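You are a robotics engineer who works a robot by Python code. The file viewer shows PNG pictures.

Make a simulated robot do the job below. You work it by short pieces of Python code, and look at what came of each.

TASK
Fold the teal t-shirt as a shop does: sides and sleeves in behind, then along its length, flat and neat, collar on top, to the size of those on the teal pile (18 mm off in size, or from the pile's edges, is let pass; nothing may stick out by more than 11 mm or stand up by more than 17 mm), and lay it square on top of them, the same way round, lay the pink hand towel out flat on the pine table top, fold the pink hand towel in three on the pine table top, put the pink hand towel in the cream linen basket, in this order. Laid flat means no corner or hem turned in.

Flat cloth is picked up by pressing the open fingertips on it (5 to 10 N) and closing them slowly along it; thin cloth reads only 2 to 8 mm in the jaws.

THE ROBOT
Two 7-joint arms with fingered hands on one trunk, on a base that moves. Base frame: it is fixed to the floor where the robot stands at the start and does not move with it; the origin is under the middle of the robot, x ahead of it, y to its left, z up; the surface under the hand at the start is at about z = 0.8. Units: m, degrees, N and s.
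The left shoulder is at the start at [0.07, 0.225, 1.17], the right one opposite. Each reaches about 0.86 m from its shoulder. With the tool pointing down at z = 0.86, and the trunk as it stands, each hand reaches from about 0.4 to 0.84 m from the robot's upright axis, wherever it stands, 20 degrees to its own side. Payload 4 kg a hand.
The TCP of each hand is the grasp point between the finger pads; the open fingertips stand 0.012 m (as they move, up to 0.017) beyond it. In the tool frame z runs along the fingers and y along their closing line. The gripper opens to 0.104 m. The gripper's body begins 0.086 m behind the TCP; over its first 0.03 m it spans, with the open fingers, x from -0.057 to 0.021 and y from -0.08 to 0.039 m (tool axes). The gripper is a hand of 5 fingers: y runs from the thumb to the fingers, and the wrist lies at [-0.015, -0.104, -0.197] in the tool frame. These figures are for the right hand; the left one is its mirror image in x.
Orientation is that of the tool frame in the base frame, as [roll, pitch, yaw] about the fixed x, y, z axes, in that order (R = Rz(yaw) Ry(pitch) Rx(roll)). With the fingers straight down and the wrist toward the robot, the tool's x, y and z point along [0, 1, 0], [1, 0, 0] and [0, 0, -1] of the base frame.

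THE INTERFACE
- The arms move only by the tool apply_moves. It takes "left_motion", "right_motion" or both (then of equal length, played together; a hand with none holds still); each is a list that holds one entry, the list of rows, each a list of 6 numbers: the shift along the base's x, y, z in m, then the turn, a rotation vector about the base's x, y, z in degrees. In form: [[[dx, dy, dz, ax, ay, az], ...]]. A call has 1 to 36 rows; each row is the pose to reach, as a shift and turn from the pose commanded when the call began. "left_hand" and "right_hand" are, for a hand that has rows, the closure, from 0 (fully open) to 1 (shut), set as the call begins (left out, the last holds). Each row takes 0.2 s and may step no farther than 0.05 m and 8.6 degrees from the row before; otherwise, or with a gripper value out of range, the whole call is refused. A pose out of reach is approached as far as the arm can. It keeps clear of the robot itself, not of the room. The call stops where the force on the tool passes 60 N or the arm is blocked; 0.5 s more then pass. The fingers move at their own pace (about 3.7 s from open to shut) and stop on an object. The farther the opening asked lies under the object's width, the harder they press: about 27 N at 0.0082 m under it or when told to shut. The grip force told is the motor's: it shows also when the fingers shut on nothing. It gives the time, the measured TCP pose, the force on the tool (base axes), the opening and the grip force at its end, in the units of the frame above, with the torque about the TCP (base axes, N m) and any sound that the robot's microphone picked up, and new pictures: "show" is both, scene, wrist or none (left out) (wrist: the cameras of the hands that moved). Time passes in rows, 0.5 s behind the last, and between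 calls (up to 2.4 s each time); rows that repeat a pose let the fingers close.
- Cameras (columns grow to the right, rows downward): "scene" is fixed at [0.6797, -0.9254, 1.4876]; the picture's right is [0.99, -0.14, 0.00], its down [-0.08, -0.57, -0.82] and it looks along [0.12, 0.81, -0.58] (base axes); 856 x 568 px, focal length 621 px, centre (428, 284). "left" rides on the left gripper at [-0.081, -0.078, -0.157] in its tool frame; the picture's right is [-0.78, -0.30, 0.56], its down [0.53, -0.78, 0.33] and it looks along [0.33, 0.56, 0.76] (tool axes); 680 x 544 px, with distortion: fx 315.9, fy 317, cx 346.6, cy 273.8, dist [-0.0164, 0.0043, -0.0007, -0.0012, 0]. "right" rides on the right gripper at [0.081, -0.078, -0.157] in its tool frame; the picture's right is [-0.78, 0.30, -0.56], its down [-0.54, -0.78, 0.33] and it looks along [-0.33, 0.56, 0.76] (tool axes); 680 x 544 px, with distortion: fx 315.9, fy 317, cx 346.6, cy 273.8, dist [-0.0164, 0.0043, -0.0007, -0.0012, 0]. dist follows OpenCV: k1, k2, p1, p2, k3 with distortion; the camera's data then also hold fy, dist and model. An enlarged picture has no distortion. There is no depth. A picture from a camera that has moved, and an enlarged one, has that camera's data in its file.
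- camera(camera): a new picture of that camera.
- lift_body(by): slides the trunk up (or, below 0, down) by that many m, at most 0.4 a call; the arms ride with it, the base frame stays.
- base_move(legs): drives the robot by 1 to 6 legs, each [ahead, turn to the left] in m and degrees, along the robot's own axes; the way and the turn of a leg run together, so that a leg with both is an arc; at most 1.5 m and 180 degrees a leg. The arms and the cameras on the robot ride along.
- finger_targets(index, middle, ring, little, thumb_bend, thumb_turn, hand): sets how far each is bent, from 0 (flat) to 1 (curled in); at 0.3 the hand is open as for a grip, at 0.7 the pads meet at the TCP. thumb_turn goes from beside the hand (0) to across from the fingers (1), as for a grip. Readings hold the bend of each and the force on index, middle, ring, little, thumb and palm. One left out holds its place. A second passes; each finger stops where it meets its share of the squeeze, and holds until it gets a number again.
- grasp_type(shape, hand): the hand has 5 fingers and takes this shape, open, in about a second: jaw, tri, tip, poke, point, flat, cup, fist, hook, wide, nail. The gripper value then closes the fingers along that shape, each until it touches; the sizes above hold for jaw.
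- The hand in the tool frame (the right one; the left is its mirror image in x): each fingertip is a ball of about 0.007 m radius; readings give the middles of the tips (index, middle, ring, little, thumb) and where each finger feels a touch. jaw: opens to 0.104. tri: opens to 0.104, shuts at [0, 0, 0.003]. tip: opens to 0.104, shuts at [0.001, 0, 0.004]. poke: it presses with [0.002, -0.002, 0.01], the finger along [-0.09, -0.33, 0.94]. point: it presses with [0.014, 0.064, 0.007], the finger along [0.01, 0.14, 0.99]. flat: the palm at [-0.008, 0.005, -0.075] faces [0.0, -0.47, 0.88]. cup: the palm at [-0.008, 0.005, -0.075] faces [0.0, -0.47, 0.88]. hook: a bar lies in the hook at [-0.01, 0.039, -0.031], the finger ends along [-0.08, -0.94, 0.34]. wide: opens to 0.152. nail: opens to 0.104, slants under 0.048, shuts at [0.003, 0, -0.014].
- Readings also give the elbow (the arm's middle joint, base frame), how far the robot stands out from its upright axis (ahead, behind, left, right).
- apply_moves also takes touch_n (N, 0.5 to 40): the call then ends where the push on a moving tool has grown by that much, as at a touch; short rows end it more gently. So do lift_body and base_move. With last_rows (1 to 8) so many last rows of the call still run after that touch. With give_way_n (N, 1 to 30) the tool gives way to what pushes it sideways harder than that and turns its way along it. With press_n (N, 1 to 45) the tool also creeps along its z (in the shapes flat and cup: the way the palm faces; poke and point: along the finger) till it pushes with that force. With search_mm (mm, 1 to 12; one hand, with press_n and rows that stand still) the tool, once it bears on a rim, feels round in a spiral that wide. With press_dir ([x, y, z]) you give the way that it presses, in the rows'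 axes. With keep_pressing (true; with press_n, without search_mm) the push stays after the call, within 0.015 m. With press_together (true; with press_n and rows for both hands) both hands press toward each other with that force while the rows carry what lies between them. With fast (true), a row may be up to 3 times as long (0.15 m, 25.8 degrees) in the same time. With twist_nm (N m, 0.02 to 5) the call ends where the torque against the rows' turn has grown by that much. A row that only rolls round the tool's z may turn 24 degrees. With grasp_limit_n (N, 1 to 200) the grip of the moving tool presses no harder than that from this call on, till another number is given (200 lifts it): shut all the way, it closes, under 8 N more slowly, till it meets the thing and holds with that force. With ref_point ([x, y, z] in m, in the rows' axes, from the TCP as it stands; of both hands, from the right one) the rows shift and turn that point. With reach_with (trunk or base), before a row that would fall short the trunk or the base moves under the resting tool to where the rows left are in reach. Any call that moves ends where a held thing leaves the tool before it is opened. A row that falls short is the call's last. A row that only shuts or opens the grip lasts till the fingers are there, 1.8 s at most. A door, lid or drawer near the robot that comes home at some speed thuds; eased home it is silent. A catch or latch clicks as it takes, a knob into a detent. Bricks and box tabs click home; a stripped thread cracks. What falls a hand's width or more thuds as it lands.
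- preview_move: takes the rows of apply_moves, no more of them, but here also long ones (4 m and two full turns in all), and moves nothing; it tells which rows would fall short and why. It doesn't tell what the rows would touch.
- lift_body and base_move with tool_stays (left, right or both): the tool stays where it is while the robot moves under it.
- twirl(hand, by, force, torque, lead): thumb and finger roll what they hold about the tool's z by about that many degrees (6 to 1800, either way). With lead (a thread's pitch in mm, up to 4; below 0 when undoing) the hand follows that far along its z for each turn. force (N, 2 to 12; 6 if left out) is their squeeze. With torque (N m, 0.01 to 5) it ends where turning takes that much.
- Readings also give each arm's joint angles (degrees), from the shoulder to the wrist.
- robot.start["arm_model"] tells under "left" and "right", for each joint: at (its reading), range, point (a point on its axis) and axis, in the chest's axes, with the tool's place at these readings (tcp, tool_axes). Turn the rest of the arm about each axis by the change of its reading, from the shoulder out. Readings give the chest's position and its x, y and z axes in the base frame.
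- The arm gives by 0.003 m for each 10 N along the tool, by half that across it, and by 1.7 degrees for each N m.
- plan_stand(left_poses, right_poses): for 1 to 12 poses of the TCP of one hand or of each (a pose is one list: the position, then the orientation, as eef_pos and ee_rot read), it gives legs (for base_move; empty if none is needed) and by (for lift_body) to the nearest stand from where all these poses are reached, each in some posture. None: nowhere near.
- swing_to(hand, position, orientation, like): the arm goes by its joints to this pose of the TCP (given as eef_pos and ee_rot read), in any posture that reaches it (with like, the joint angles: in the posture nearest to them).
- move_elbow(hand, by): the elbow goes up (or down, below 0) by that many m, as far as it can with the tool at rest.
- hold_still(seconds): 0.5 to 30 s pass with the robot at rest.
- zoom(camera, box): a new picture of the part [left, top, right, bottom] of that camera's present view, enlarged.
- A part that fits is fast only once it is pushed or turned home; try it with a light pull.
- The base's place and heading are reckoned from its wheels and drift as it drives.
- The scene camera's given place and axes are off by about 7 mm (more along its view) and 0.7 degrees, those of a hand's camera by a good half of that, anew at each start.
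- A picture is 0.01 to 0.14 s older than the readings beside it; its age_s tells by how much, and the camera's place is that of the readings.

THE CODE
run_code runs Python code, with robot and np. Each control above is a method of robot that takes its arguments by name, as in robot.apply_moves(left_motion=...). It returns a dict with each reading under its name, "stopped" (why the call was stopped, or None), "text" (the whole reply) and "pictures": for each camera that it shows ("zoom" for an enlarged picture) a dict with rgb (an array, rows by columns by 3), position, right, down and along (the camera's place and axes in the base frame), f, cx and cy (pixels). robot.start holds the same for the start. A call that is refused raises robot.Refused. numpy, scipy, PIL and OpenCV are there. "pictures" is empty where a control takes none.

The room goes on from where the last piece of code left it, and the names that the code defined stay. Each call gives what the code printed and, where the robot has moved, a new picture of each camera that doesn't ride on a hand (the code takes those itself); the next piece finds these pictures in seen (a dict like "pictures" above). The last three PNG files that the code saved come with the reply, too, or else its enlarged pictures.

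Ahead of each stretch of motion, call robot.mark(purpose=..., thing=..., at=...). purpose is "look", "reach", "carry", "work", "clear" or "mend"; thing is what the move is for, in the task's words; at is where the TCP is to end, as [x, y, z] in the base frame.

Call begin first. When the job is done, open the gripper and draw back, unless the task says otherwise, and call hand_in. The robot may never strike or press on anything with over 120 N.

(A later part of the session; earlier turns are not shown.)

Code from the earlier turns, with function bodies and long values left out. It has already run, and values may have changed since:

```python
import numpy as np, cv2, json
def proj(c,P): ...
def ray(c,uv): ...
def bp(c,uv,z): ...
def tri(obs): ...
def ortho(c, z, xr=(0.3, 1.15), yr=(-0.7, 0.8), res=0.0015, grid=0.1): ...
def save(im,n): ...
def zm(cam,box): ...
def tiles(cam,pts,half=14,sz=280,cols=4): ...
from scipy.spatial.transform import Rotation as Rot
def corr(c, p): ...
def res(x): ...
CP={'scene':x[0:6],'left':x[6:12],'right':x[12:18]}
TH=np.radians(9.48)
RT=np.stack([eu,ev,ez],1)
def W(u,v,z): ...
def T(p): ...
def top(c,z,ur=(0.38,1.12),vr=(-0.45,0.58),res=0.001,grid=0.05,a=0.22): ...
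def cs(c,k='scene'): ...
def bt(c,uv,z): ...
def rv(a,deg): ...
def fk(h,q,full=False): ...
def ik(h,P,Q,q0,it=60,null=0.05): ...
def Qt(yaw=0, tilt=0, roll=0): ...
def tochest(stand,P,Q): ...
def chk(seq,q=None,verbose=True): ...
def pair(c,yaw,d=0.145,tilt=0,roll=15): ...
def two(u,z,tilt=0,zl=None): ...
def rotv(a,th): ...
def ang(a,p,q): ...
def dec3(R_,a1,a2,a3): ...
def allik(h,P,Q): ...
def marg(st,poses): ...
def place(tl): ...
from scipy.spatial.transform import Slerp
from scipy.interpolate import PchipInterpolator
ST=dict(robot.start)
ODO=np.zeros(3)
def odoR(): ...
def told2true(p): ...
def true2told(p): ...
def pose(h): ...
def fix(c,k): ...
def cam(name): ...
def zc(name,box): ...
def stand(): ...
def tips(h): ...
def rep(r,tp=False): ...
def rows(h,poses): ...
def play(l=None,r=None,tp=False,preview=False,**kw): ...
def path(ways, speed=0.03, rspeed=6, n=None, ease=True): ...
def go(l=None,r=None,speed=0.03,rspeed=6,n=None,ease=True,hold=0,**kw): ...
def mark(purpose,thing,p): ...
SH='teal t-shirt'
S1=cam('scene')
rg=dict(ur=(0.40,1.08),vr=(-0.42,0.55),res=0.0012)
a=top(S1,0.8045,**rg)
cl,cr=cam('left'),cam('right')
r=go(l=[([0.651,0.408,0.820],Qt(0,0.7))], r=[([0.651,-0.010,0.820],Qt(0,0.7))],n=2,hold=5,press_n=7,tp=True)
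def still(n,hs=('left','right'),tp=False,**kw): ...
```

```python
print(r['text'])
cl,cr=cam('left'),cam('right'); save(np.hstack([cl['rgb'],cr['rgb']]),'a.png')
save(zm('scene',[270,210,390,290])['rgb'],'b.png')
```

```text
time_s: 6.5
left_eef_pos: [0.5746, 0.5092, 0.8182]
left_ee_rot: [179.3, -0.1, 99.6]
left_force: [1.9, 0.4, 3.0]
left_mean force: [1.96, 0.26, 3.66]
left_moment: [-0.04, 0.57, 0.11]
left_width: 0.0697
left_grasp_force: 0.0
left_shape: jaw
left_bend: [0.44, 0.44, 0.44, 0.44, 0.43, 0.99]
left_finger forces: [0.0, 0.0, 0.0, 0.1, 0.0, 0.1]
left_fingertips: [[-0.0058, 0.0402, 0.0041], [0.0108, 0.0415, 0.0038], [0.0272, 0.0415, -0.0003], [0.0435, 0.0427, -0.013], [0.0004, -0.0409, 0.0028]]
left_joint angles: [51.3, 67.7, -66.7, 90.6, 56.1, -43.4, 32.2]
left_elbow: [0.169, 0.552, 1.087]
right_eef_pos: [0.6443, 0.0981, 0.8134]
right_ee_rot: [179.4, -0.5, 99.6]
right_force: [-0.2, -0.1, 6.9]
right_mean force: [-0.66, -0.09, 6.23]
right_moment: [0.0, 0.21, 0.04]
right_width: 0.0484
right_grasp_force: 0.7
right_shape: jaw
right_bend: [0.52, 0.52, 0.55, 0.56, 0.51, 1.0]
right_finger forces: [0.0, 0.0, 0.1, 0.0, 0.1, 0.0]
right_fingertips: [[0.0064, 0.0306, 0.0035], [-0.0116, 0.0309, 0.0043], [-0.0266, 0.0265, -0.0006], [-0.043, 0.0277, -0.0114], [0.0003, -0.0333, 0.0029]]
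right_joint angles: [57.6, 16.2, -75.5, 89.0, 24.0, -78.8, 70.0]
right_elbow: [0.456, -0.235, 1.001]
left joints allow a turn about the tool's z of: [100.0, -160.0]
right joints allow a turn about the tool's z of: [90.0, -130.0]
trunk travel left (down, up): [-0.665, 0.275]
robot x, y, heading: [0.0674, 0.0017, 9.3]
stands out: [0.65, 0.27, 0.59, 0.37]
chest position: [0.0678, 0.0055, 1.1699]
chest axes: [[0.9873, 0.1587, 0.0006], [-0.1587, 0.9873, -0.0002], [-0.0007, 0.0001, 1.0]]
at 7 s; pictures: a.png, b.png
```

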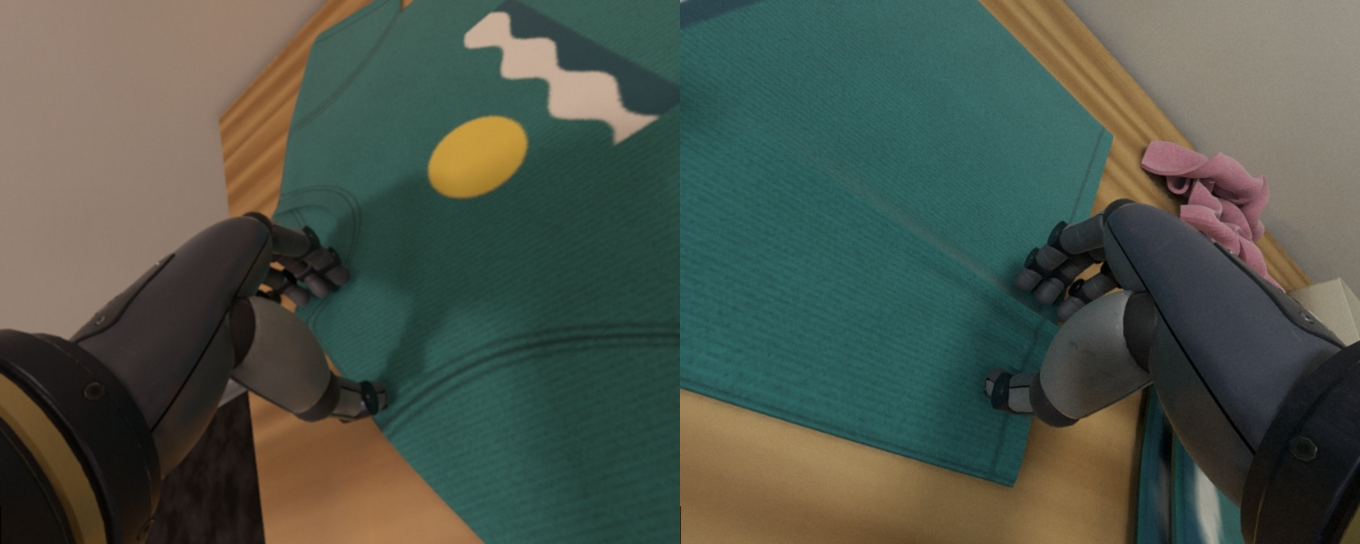

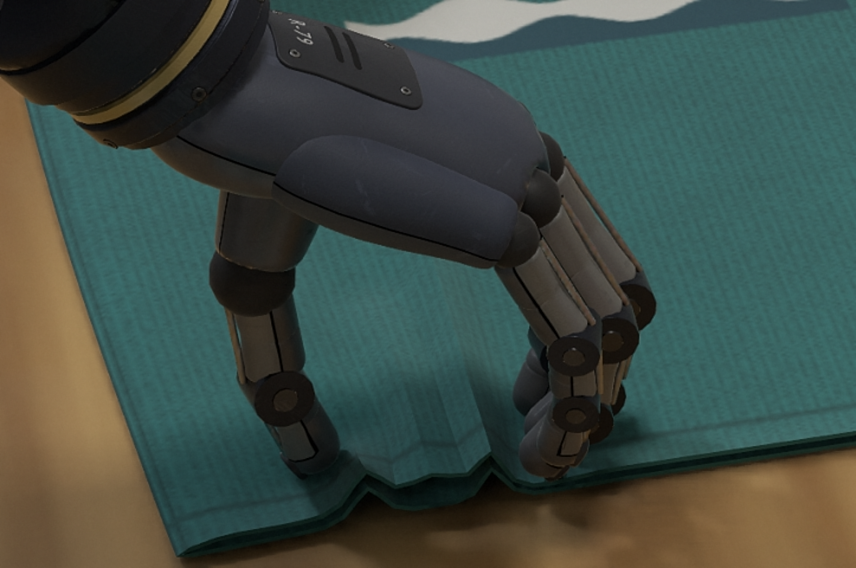

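```python
r=go(l=[([0.651,0.408,0.8145],Qt(0,0.7))],n=1,hold=3,press_n=8,tp=True)
print(r.get('left_mean force'))
```

```text
t 8.0 stopped None stand [ 0.067 -0.009 -0.18   1.17 ]
  l [0.6504 0.4077 0.8134] y [1.   0.   0.01] z [ 0.01  0.   -1.  ] F [0.2, 0.3, 6.5] w 0.0574 g 1.6 ff [0.0, 0.0, 0.0, 0.0, 0.0, 0.0] q [ 51  67 -67  90  56 -43  32]
    tips [[0.6861, 0.4018, 0.8097], [0.6858, 0.4193, 0.8106], [0.6831, 0.4348, 0.8143], [0.6845, 0.4498, 0.8261], [0.6156, 0.4081, 0.8099]]
  r [ 0.6513 -0.0095  0.8134] y [1.   0.   0.01] z [ 0.01  0.01 -1.  ] F [0.0, 0.1, 6.5] w 0.0465 g 0.5 ff [0.1, 0.0, 0.1, 0.0, 0.0, 0.1] q [ 58  16 -76  89  24 -79  70]
    tips [[0.6814, -0.0032, 0.8096], [0.6803, -0.0206, 0.8103], [0.6754, -0.0367, 0.8133], [0.6774, -0.0521, 0.8257], [0.6181, -0.0092, 0.81]]
  > left joints allow a turn about the tool's z of: [100.0, -160.0]
[0.3, 0.61, 4.95]
at 8 s; pictures: scene
```

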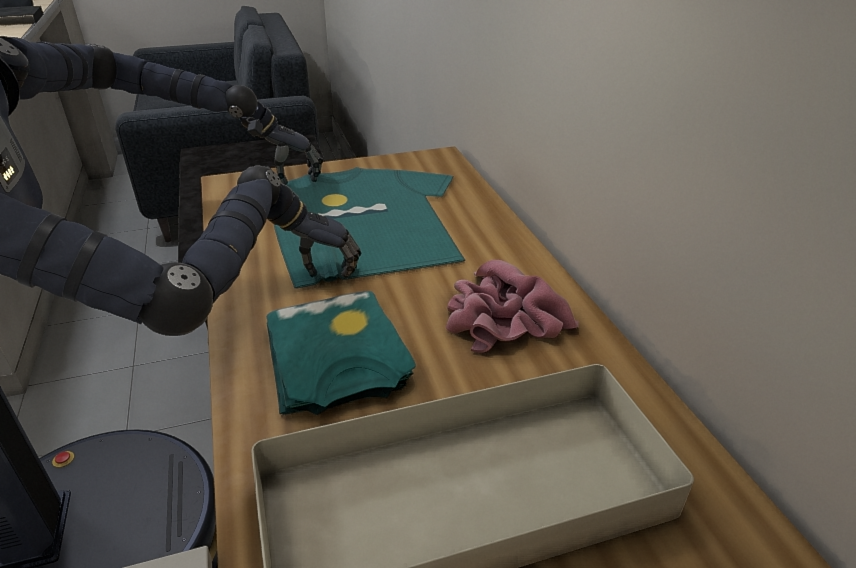

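```python
mark('work',SH,[0.651,0.408,0.813])
r=still(3,left_hand=1,right_hand=1,press_n=7,tp=True)
def look(box=None,name='a.png'):
    global cl,cr,S1
    cl,cr,S1=cam('left'),cam('right'),cam('scene'); save(np.hstack([cl['rgb'],cr['rgb']]),name)
    if box: 
        global ZS; ZS=zc('scene',box); save(ZS['rgb'],'b.png')
look([220,150,430,290])
save(zm('scene',[280,225,380,290])['rgb'],'c.png')
```

```text
t 9.9 stopped None stand [ 0.067 -0.009 -0.18   1.17 ]
  l [0.6516 0.4066 0.8128] y [ 1.   -0.01  0.02] z [ 0.02 -0.   -1.  ] F [2.6, -0.3, 8.4] w 0.0109 g 26.9 ff [0.1, 0.1, 0.0, 0.0, 0.0, 0.0] q [ 50  67 -67  90  56 -42  32]
    tips [[0.6663, 0.402, 0.8103], [0.6651, 0.4167, 0.8095], [0.6605, 0.4338, 0.8123], [0.6621, 0.4492, 0.8253], [0.6502, 0.4049, 0.8143]]
  r [ 0.6517 -0.0091  0.8129] y [1.   0.   0.02] z [ 0.02  0.01 -1.  ] F [0.3, 1.0, 8.4] w 0.0084 g 27.1 ff [0.0, 0.0, 0.0, 0.0, 0.0, 0.0] q [ 57  16 -76  89  23 -78  70]
    tips [[0.6646, -0.0056, 0.8096], [0.662, -0.0195, 0.8099], [0.6587, -0.036, 0.8134], [0.6592, -0.0521, 0.8242], [0.6509, -0.0078, 0.8136]]
  > left joints allow a turn about the tool's z of: [100.0, -160.0]
  > right joints allow a turn about the tool's z of: [90.0, -130.0]
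at 11 s; pictures: scene, a.png, b.png, c.png
```

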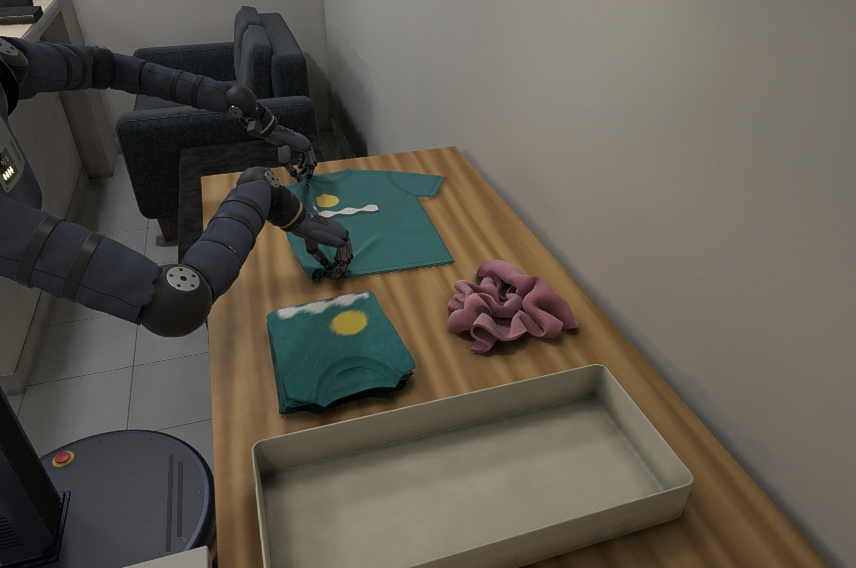

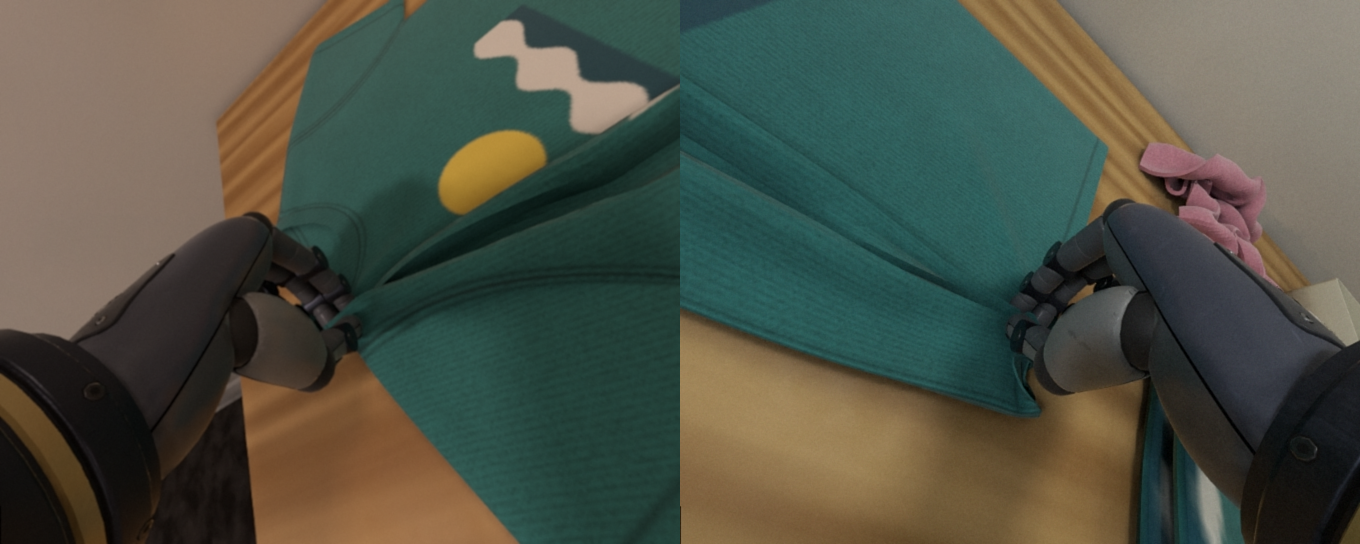

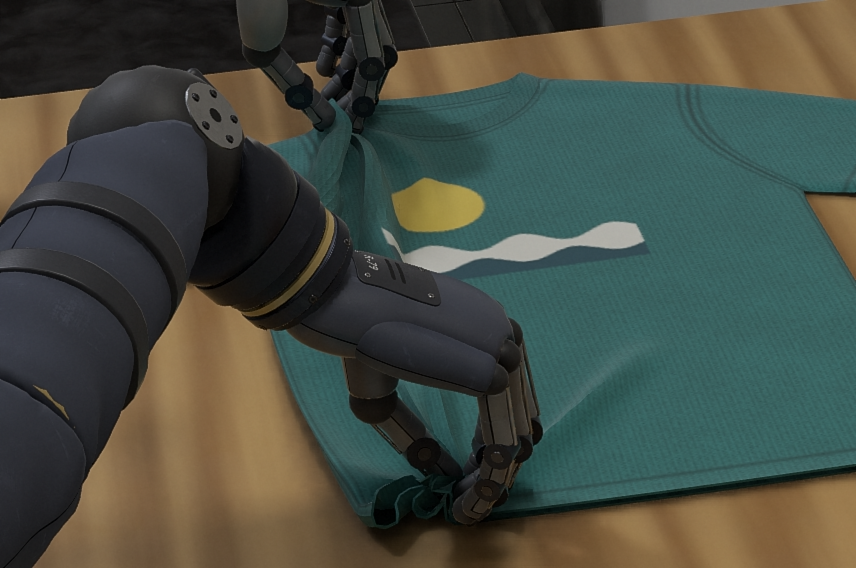

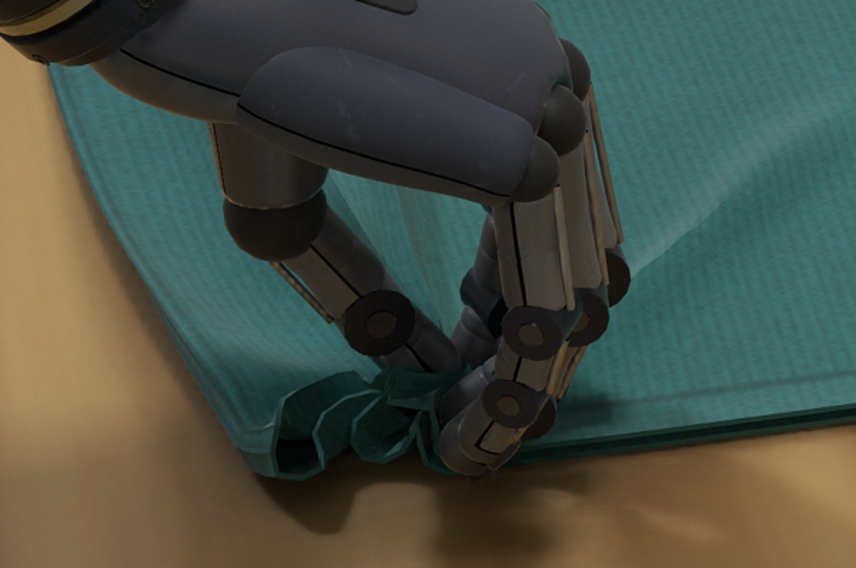

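```python
def both(ws,vl=0.410,vr=-0.012,**kw):
    return go(l=[([u,vl,z],Qt(0,t)) for u,z,t in ws], r=[([u,vr,z],Qt(0,t)) for u,z,t in ws],**kw)
mark('work',SH,[0.72,0.41,0.99])
r=both([(0.655,0.84,0),(0.685,0.92,0),(0.72,0.99,5)],speed=0.02)
look([200,60,500,300])
```

```text
t 13.8 stopped None stand [ 0.067 -0.009 -0.18   1.17 ]
  l [0.7198 0.4115 0.9844] y [1.   0.   0.07] z [ 0.07  0.   -1.  ] F [0.6, 0.0, -0.3] w 0.0 g 26.3 ff [0.1, 0.1, 0.0, 0.0, 0.0, 0.0] q [ 70  62 -60  83  66 -61  20]
  r [ 0.7201 -0.0131  0.9848] y [ 1.   -0.01  0.08] z [ 0.08 -0.01 -1.  ] F [0.8, 0.6, -0.7] w 0.0 g 27.3 ff [0.0, 0.1, 0.0, 0.1, 0.0, 0.0] q [ 74  12 -66  83  34 -88  59]
  > left joints allow a turn about the tool's z of: [80.0, -130.0]
  > right joints allow a turn about the tool's z of: [80.0, -110.0]
at 14 s; pictures: scene, a.png, b.png
```

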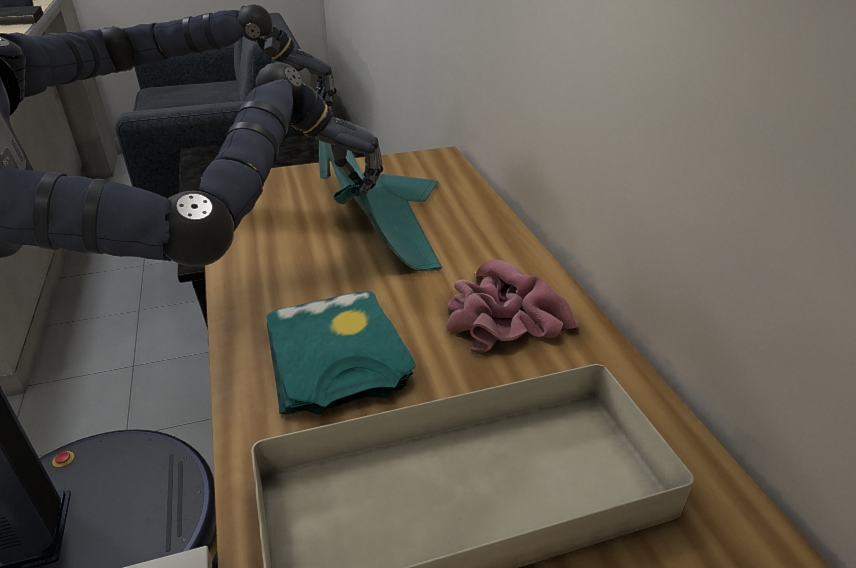

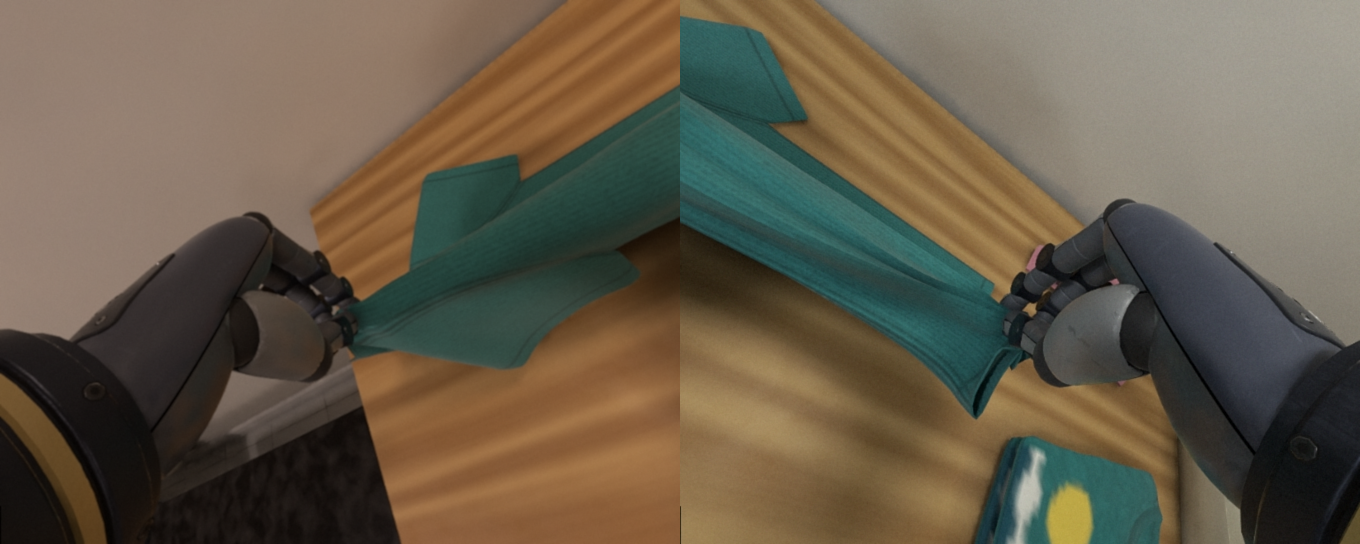

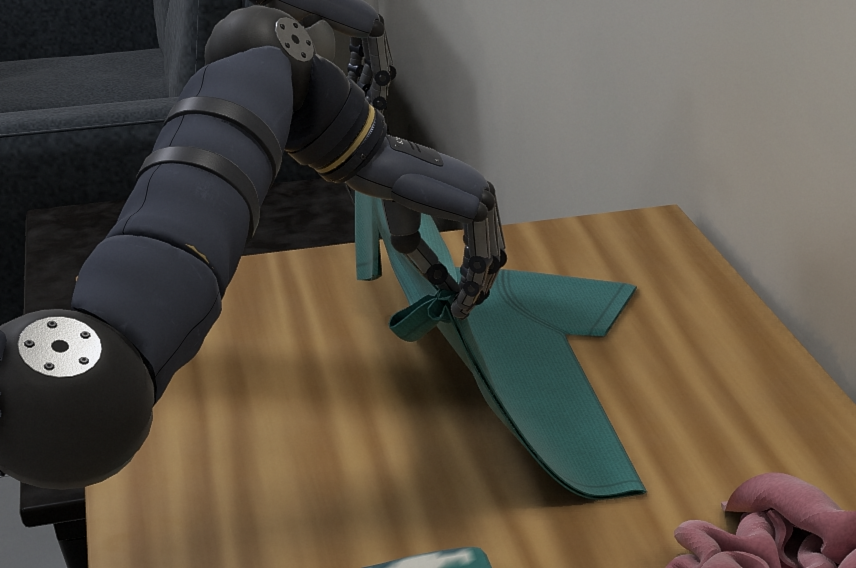

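```python
zs=zc('scene',[310,160,410,226]); zr=zc('right',[220,260,420,430]); zl=zc('left',[330,220,660,400])
save(zs['rgb'],'a.png'); save(zr['rgb'],'b.png'); save(zl['rgb'],'c.png')
def tt(*obs):
    P,e=tri(obs); print(np.round(T(P),4),[x.tolist() for x in e]); return T(P)
tt((ZS,(405,340)),(cr,(297,417)))
tt((ZS,(358,278)),(cl,(516,368)))
print(bt(ZS,(646,493),0.804),bt(ZS,(636,287),0.804),bt(ZS,(568,336),0.804))
print(tips('right'),tips('left'))
```

```text
[ 0.6772 -0.0177  0.9567] [[-5.2, 1.8], [3.4, -7.3]]
[0.6958 0.3504 0.8405] [[-1.7, 0.5], [-1.2, -2.0]]
[ 0.8669 -0.053   0.804 ] [0.9839 0.3228 0.804 ] [0.884  0.2368 0.804 ]
[[ 0.73287974 -0.00421694  0.97958989]
 [ 0.72400715 -0.02444257  0.98122116]
 [ 0.71963257 -0.04017874  0.9846615 ]
 [ 0.72124354 -0.05525621  0.99749329]
 [ 0.71998067 -0.00947458  0.98505351]] [[0.73484746 0.40532361 0.97931214]
 [0.72733131 0.42399489 0.9809586 ]
 [0.72150721 0.44017265 0.98423581]
 [0.72206255 0.45467489 0.99611506]
 [0.7222318  0.41177522 0.98538519]]
at 15 s; pictures: a.png, b.png, c.png
```

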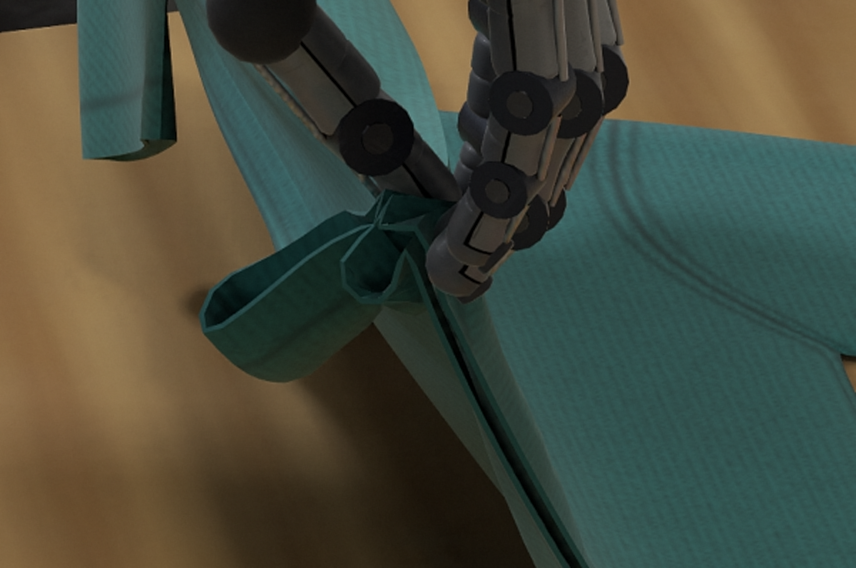

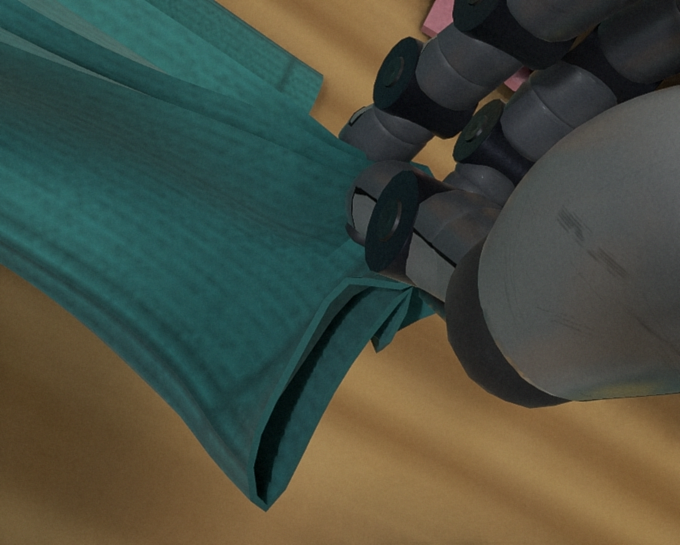

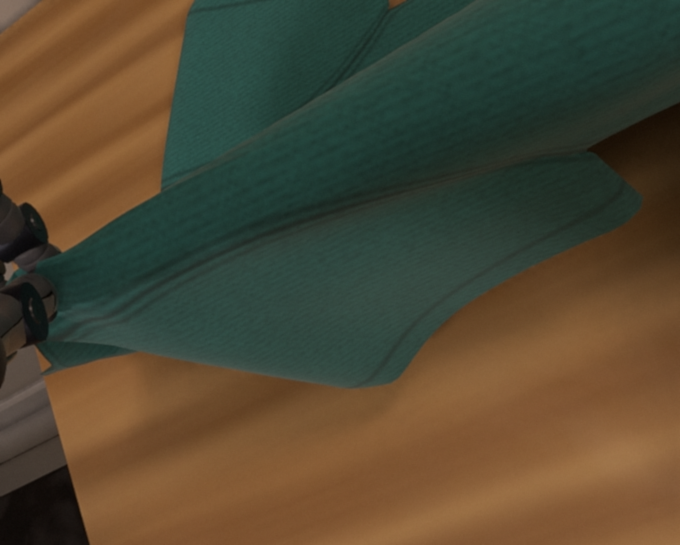

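```python
ws=[(0.712,0.95,17),(0.675,0.91,32),(0.625,0.868,47)]
both(ws+[(0.58,0.845,47),(0.535,0.828,45)],speed=0.015,rspeed=5,preview=True)
mark('work',SH,[0.625,0.41,0.868])
r=both(ws,speed=0.015,rspeed=5)
print(ST['left_elbow'],ST['right_elbow'])
look([200,130,470,310])
```

```text
every row is in reach
left fingertips at the last pose, as now bent (base frame): [[0.475, 0.488, 0.834], [0.466, 0.505, 0.831], [0.457, 0.52, 0.83], [0.447, 0.533, 0.839], [0.462, 0.492, 0.831]]
right fingertips at the last pose, as now bent (base frame): [[0.54, 0.086, 0.832], [0.537, 0.065, 0.828], [0.534, 0.049, 0.828], [0.529, 0.033, 0.838], [0.529, 0.08, 0.828]]
t 17.6 stopped None stand [ 0.067 -0.01  -0.18   1.17 ]
  l [0.6253 0.4099 0.8685] y [0.68 0.   0.73] z [ 0.73  0.   -0.68] F [3.3, -0.2, 1.0] w 0.0 g 27.1 ff [0.0, 0.0, 0.1, 0.0, 0.0, 0.0] q [ -7  71 -24 106 -59 -30 127]
  r [ 0.6244 -0.0117  0.8676] y [ 0.68 -0.    0.73] z [ 0.73  0.01 -0.68] F [0.7, -0.7, 0.2] w 0.0 g 27.0 ff [0.0, 0.0, 0.0, 0.1, 0.1, 0.0] q [ 50  21 -92 106 -35 -86  95]
  > left joints allow a turn about the tool's z of: [40.0, -170.0]
  > right joints allow a turn about the tool's z of: [90.0, -120.0]
[0.057, 0.545, 1.055] [0.426, -0.268, 0.966]
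at 18 s; pictures: scene, a.png, b.png
```

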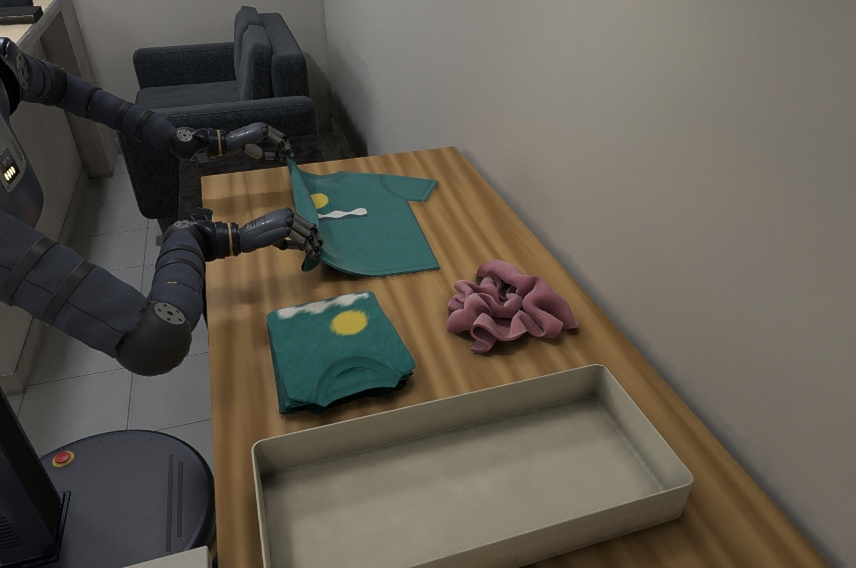

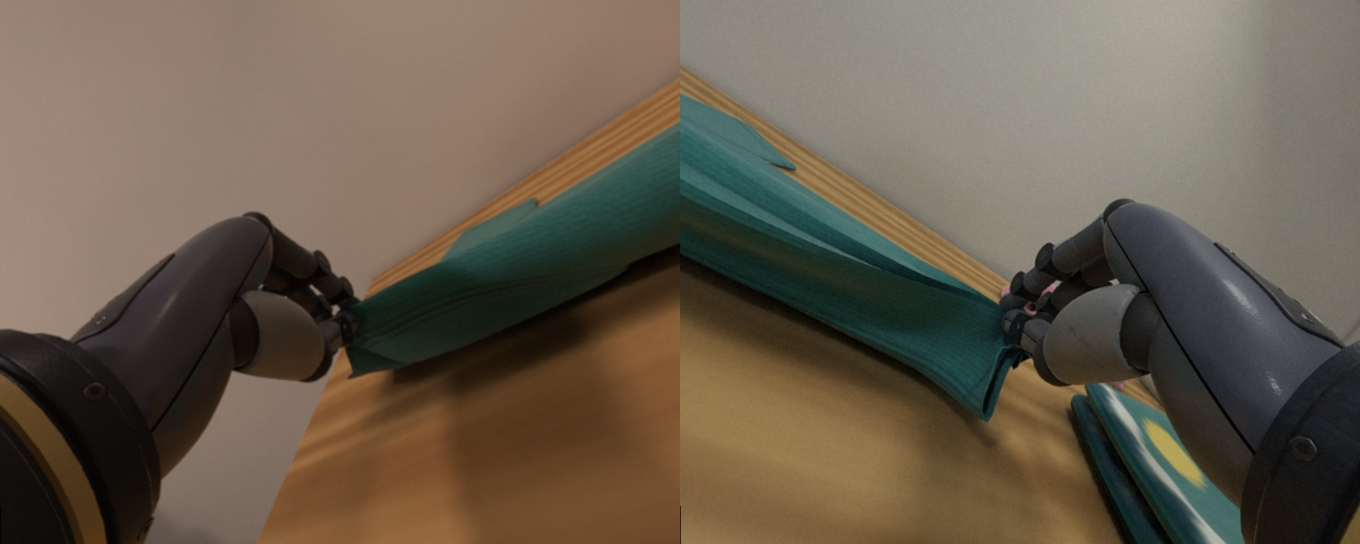

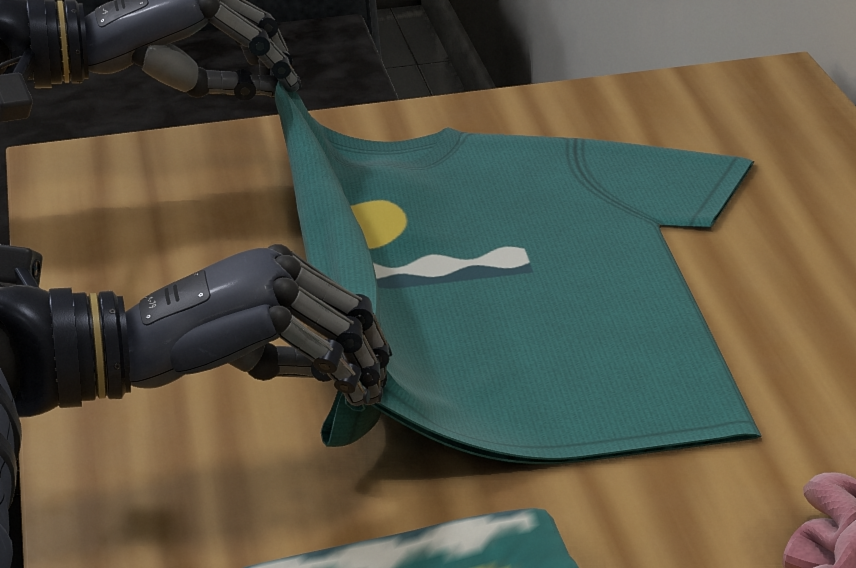

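```python
tt((ZS,(331,445)),(cr,(308,420)))
print(bt(ZS,(761,436),0.804),bt(ZS,(660,226),0.804),bt(ZS,(753,160),0.804),bt(ZS,(448,128),0.804))
save(top(ZS,0.8045,ur=(0.48,1.05),vr=(-0.12,0.53),res=0.0008),'a.png')
```

```text
[ 0.6014 -0.016   0.8239] [[-1.9, 2.9], [0.0, -4.2]]
[ 0.8641 -0.0515  0.804 ] [0.8831 0.2391 0.804 ] [0.9852 0.3259 0.804 ] [0.7659 0.4544 0.804 ]
at 18 s; pictures: a.png
```

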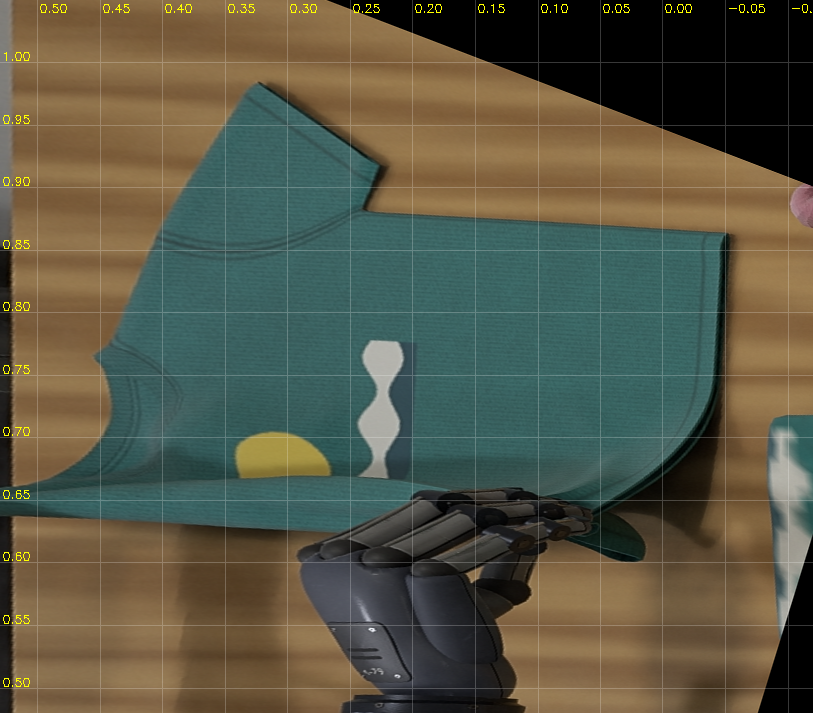

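```python
mark('work',SH,[0.55,-0.012,0.835])
r=go(l=[([0.600,0.41,0.850],Qt(0,47)),([0.570,0.41,0.842],Qt(0,47)),([0.533,0.41,0.833],Qt(0,45))],
     r=[([0.612,-0.012,0.849],Qt(0,55)),([0.585,-0.012,0.842],Qt(0,55)),([0.552,-0.012,0.835],Qt(0,48))],speed=0.01,rspeed=4)
print(ST['left_elbow'],ST['right_elbow'])
look([200,130,470,310])
save(top(ZS,0.8045,ur=(0.45,1.0),vr=(-0.12,0.53),res=0.0008),'c.png')
```

```text
t 21.0 stopped None stand [ 0.067 -0.01  -0.18   1.17 ]
  l [0.533  0.4097 0.8329] y [ 0.7  -0.    0.71] z [ 0.71 -0.   -0.7 ] F [5.2, -1.3, 1.2] w 0.0 g 27.4 ff [0.0, 0.0, 0.1, 0.1, 0.0, 0.0] q [-31  82 -20 113 -71 -47 143]
  r [ 0.5527 -0.0122  0.8354] y [ 0.67 -0.    0.74] z [ 0.74 -0.   -0.67] F [0.8, -1.2, 0.9] w 0.0 g 26.5 ff [0.0, 0.0, 0.0, 0.1, 0.1, 0.0] q [ 42  21 -98 110 -45 -94  96]
  > left joints allow a turn about the tool's z of: [160.0, -170.0]
  > right joints allow a turn about the tool's z of: [80.0, -140.0]
[0.038, 0.558, 1.113] [0.397, -0.272, 0.935]
at 22 s; pictures: scene, a.png, b.png, c.png
```

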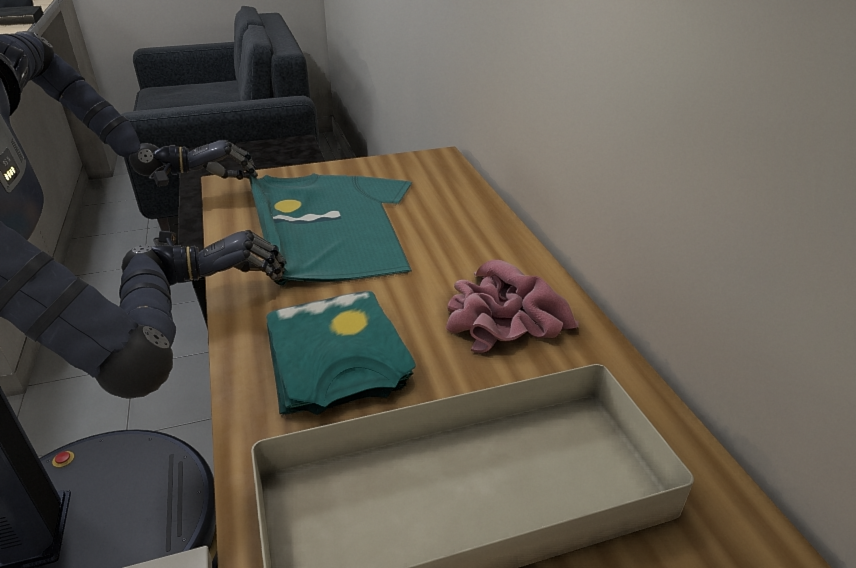

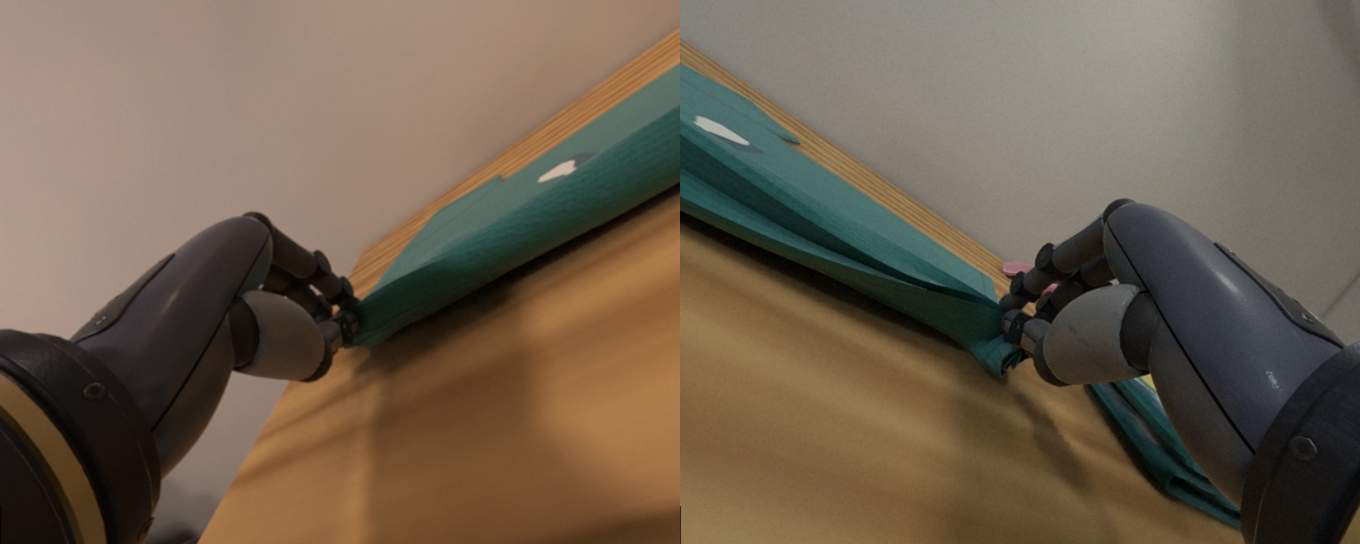

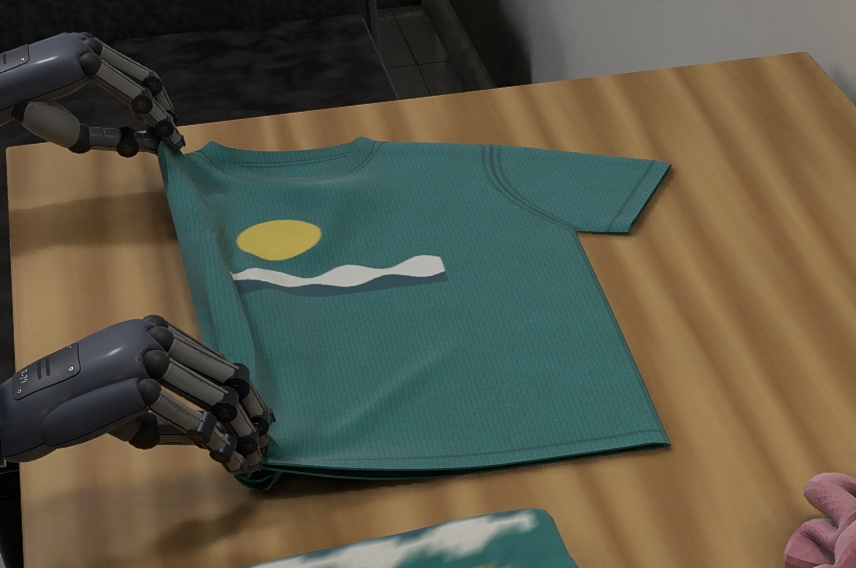

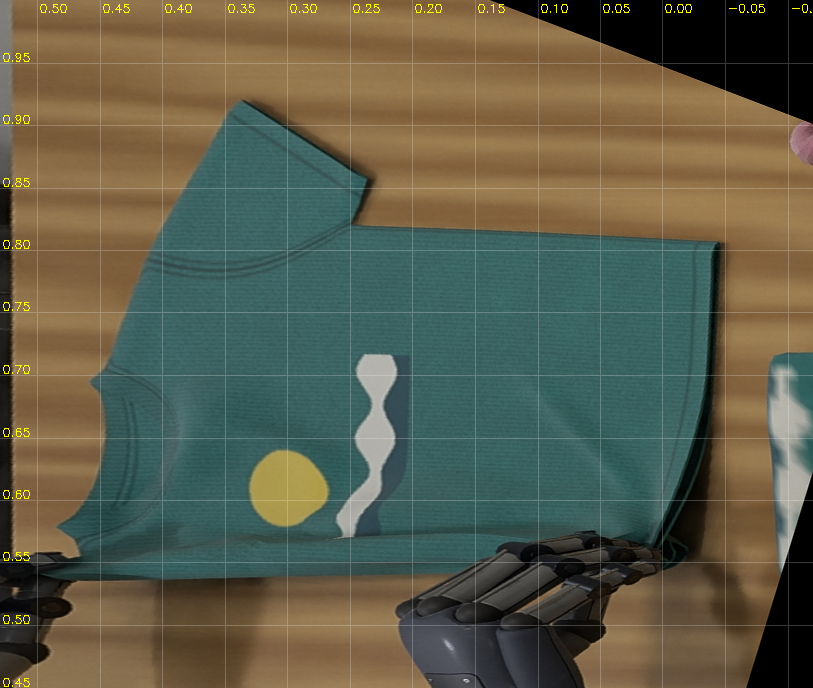

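```python
zs=zc('scene',[240,235,340,301]); zr=zc('right',[200,260,400,430]); zl=zc('left',[320,220,660,400])
save(zs['rgb'],'a.png'); save(zr['rgb'],'b.png'); save(zl['rgb'],'c.png')
```

```text
at 22 s; pictures: a.png, b.png, c.png
```

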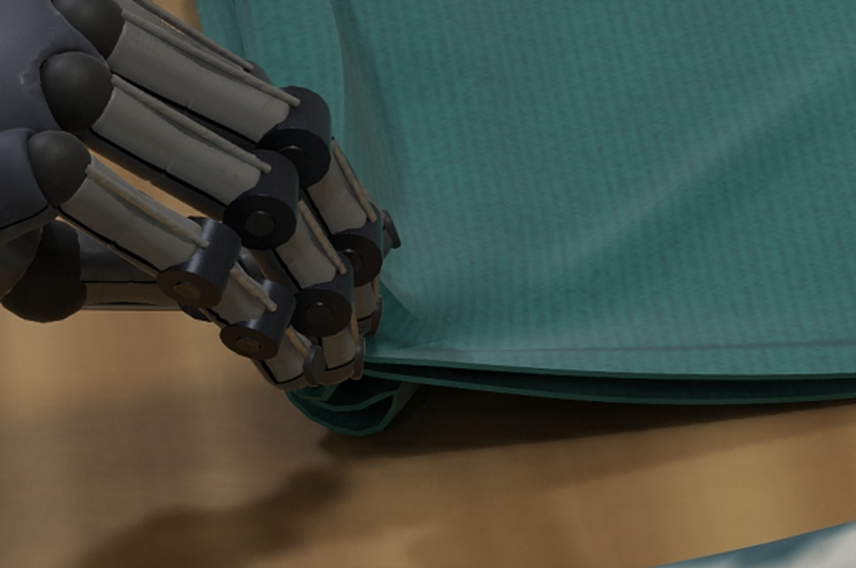

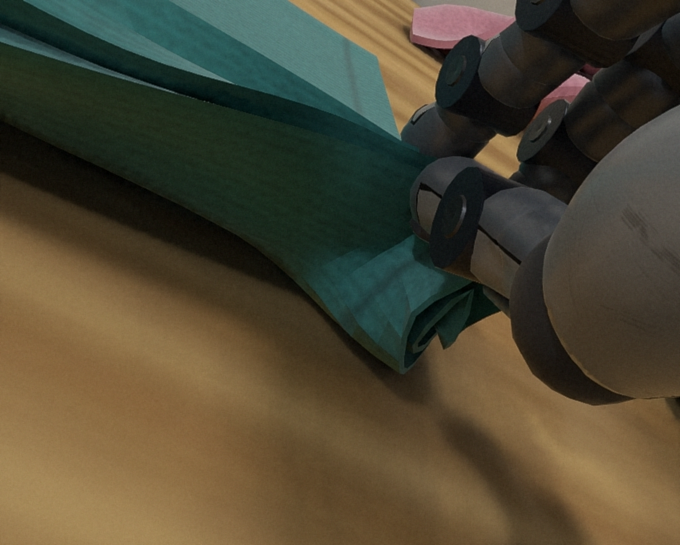

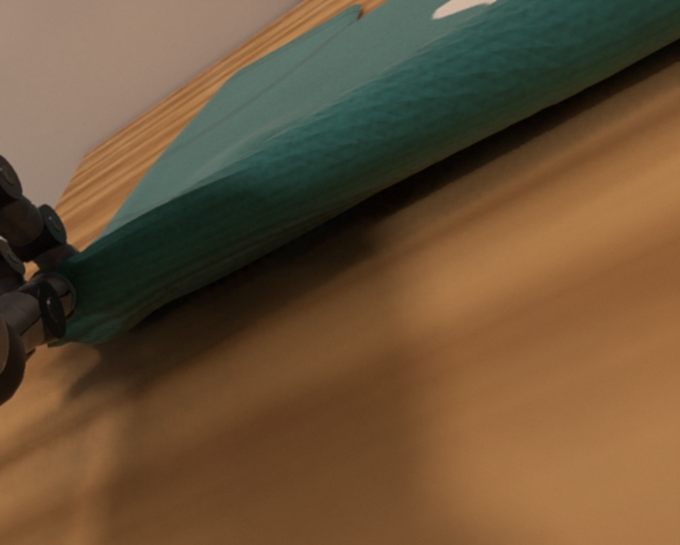

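```python
mark('work',SH,[0.54,-0.012,0.824])
r=go(l=[([0.520,0.41,0.824],Qt(0,43))], r=[([0.540,-0.012,0.824],Qt(0,47))],n=4)
mark('clear',SH,[0.50,-0.012,0.87])
def seq(ps): return [(np.array(p,float),q) for p,q in ps]
Lp=seq([([0.520,0.41,0.824],Qt(0,43))]*2+[([0.520,0.41,0.826],Qt(0,43)),([0.519,0.41,0.829],Qt(0,43)),([0.516,0.41,0.832],Qt(0,43)),([0.511,0.41,0.835],Qt(0,42)),([0.503,0.41,0.838],Qt(0,41)),([0.493,0.41,0.842],Qt(0,39)),([0.483,0.41,0.849],Qt(0,36)),([0.477,0.41,0.860],Qt(0,32)),([0.477,0.41,0.875],Qt(0,27)),([0.485,0.41,0.89],Qt(0,22))])
Rp=[(p+np.array([0.02,-0.422,0]),rv([0,1,0],-4*(1-i/11))@q) for i,(p,q) in enumerate(Lp)]
r=play(Lp,Rp,left_hand=0.57,right_hand=0.57)
look([200,130,470,310])
save(top(ZS,0.807,ur=(0.43,0.98),vr=(-0.12,0.53),res=0.0008),'c.png')
```

```text
t 22.8 stopped None stand [ 0.067 -0.01  -0.18   1.17 ]
  l [0.5202 0.4103 0.8242] y [0.73 0.   0.68] z [ 0.68 -0.   -0.73] F [2.1, 0.1, -0.3] w 0.0 g 27.1 ff [0.1, 0.1, 0.0, 0.0, 0.0, 0.1] q [-34  84 -21 114 -70 -48 144]
  r [ 0.5394 -0.0119  0.8241] y [0.68 0.   0.73] z [ 0.73 -0.   -0.68] F [2.6, 0.0, 1.5] w 0.0 g 27.4 ff [0.1, 0.1, 0.0, 0.1, 0.1, 0.0] q [ 42  21 -99 110 -45 -95  96]
  > left joints allow a turn about the tool's z of: [160.0, -160.0]
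  > right joints allow a turn about the tool's z of: [80.0, -140.0]
t 25.7 stopped None stand [ 0.067 -0.01  -0.18   1.169]
  l [0.4845 0.4097 0.8903] y [0.93 0.   0.38] z [ 0.38  0.   -0.93] F [0.5, -0.5, 0.9] w 0.0459 g 0.0 ff [0.1, 0.0, 0.0, 0.0, 0.0, 0.0] q [-24 124 -37 131 -45 -47 156]
  r [ 0.5047 -0.0128  0.8903] y [0.93 0.   0.37] z [ 0.37  0.   -0.93] F [0.2, -0.5, 0.3] w 0.0459 g 0.1 ff [0.0, 0.1, 0.0, 0.0, 0.0, 0.0] q [  45   20  -81  129  -11 -106   78]
  > left joints allow a turn about the tool's z of: [110.0, -100.0]
  > right joints allow a turn about the tool's z of: [40.0, -300.0]
at 26 s; pictures: scene, a.png, b.png, c.png
```

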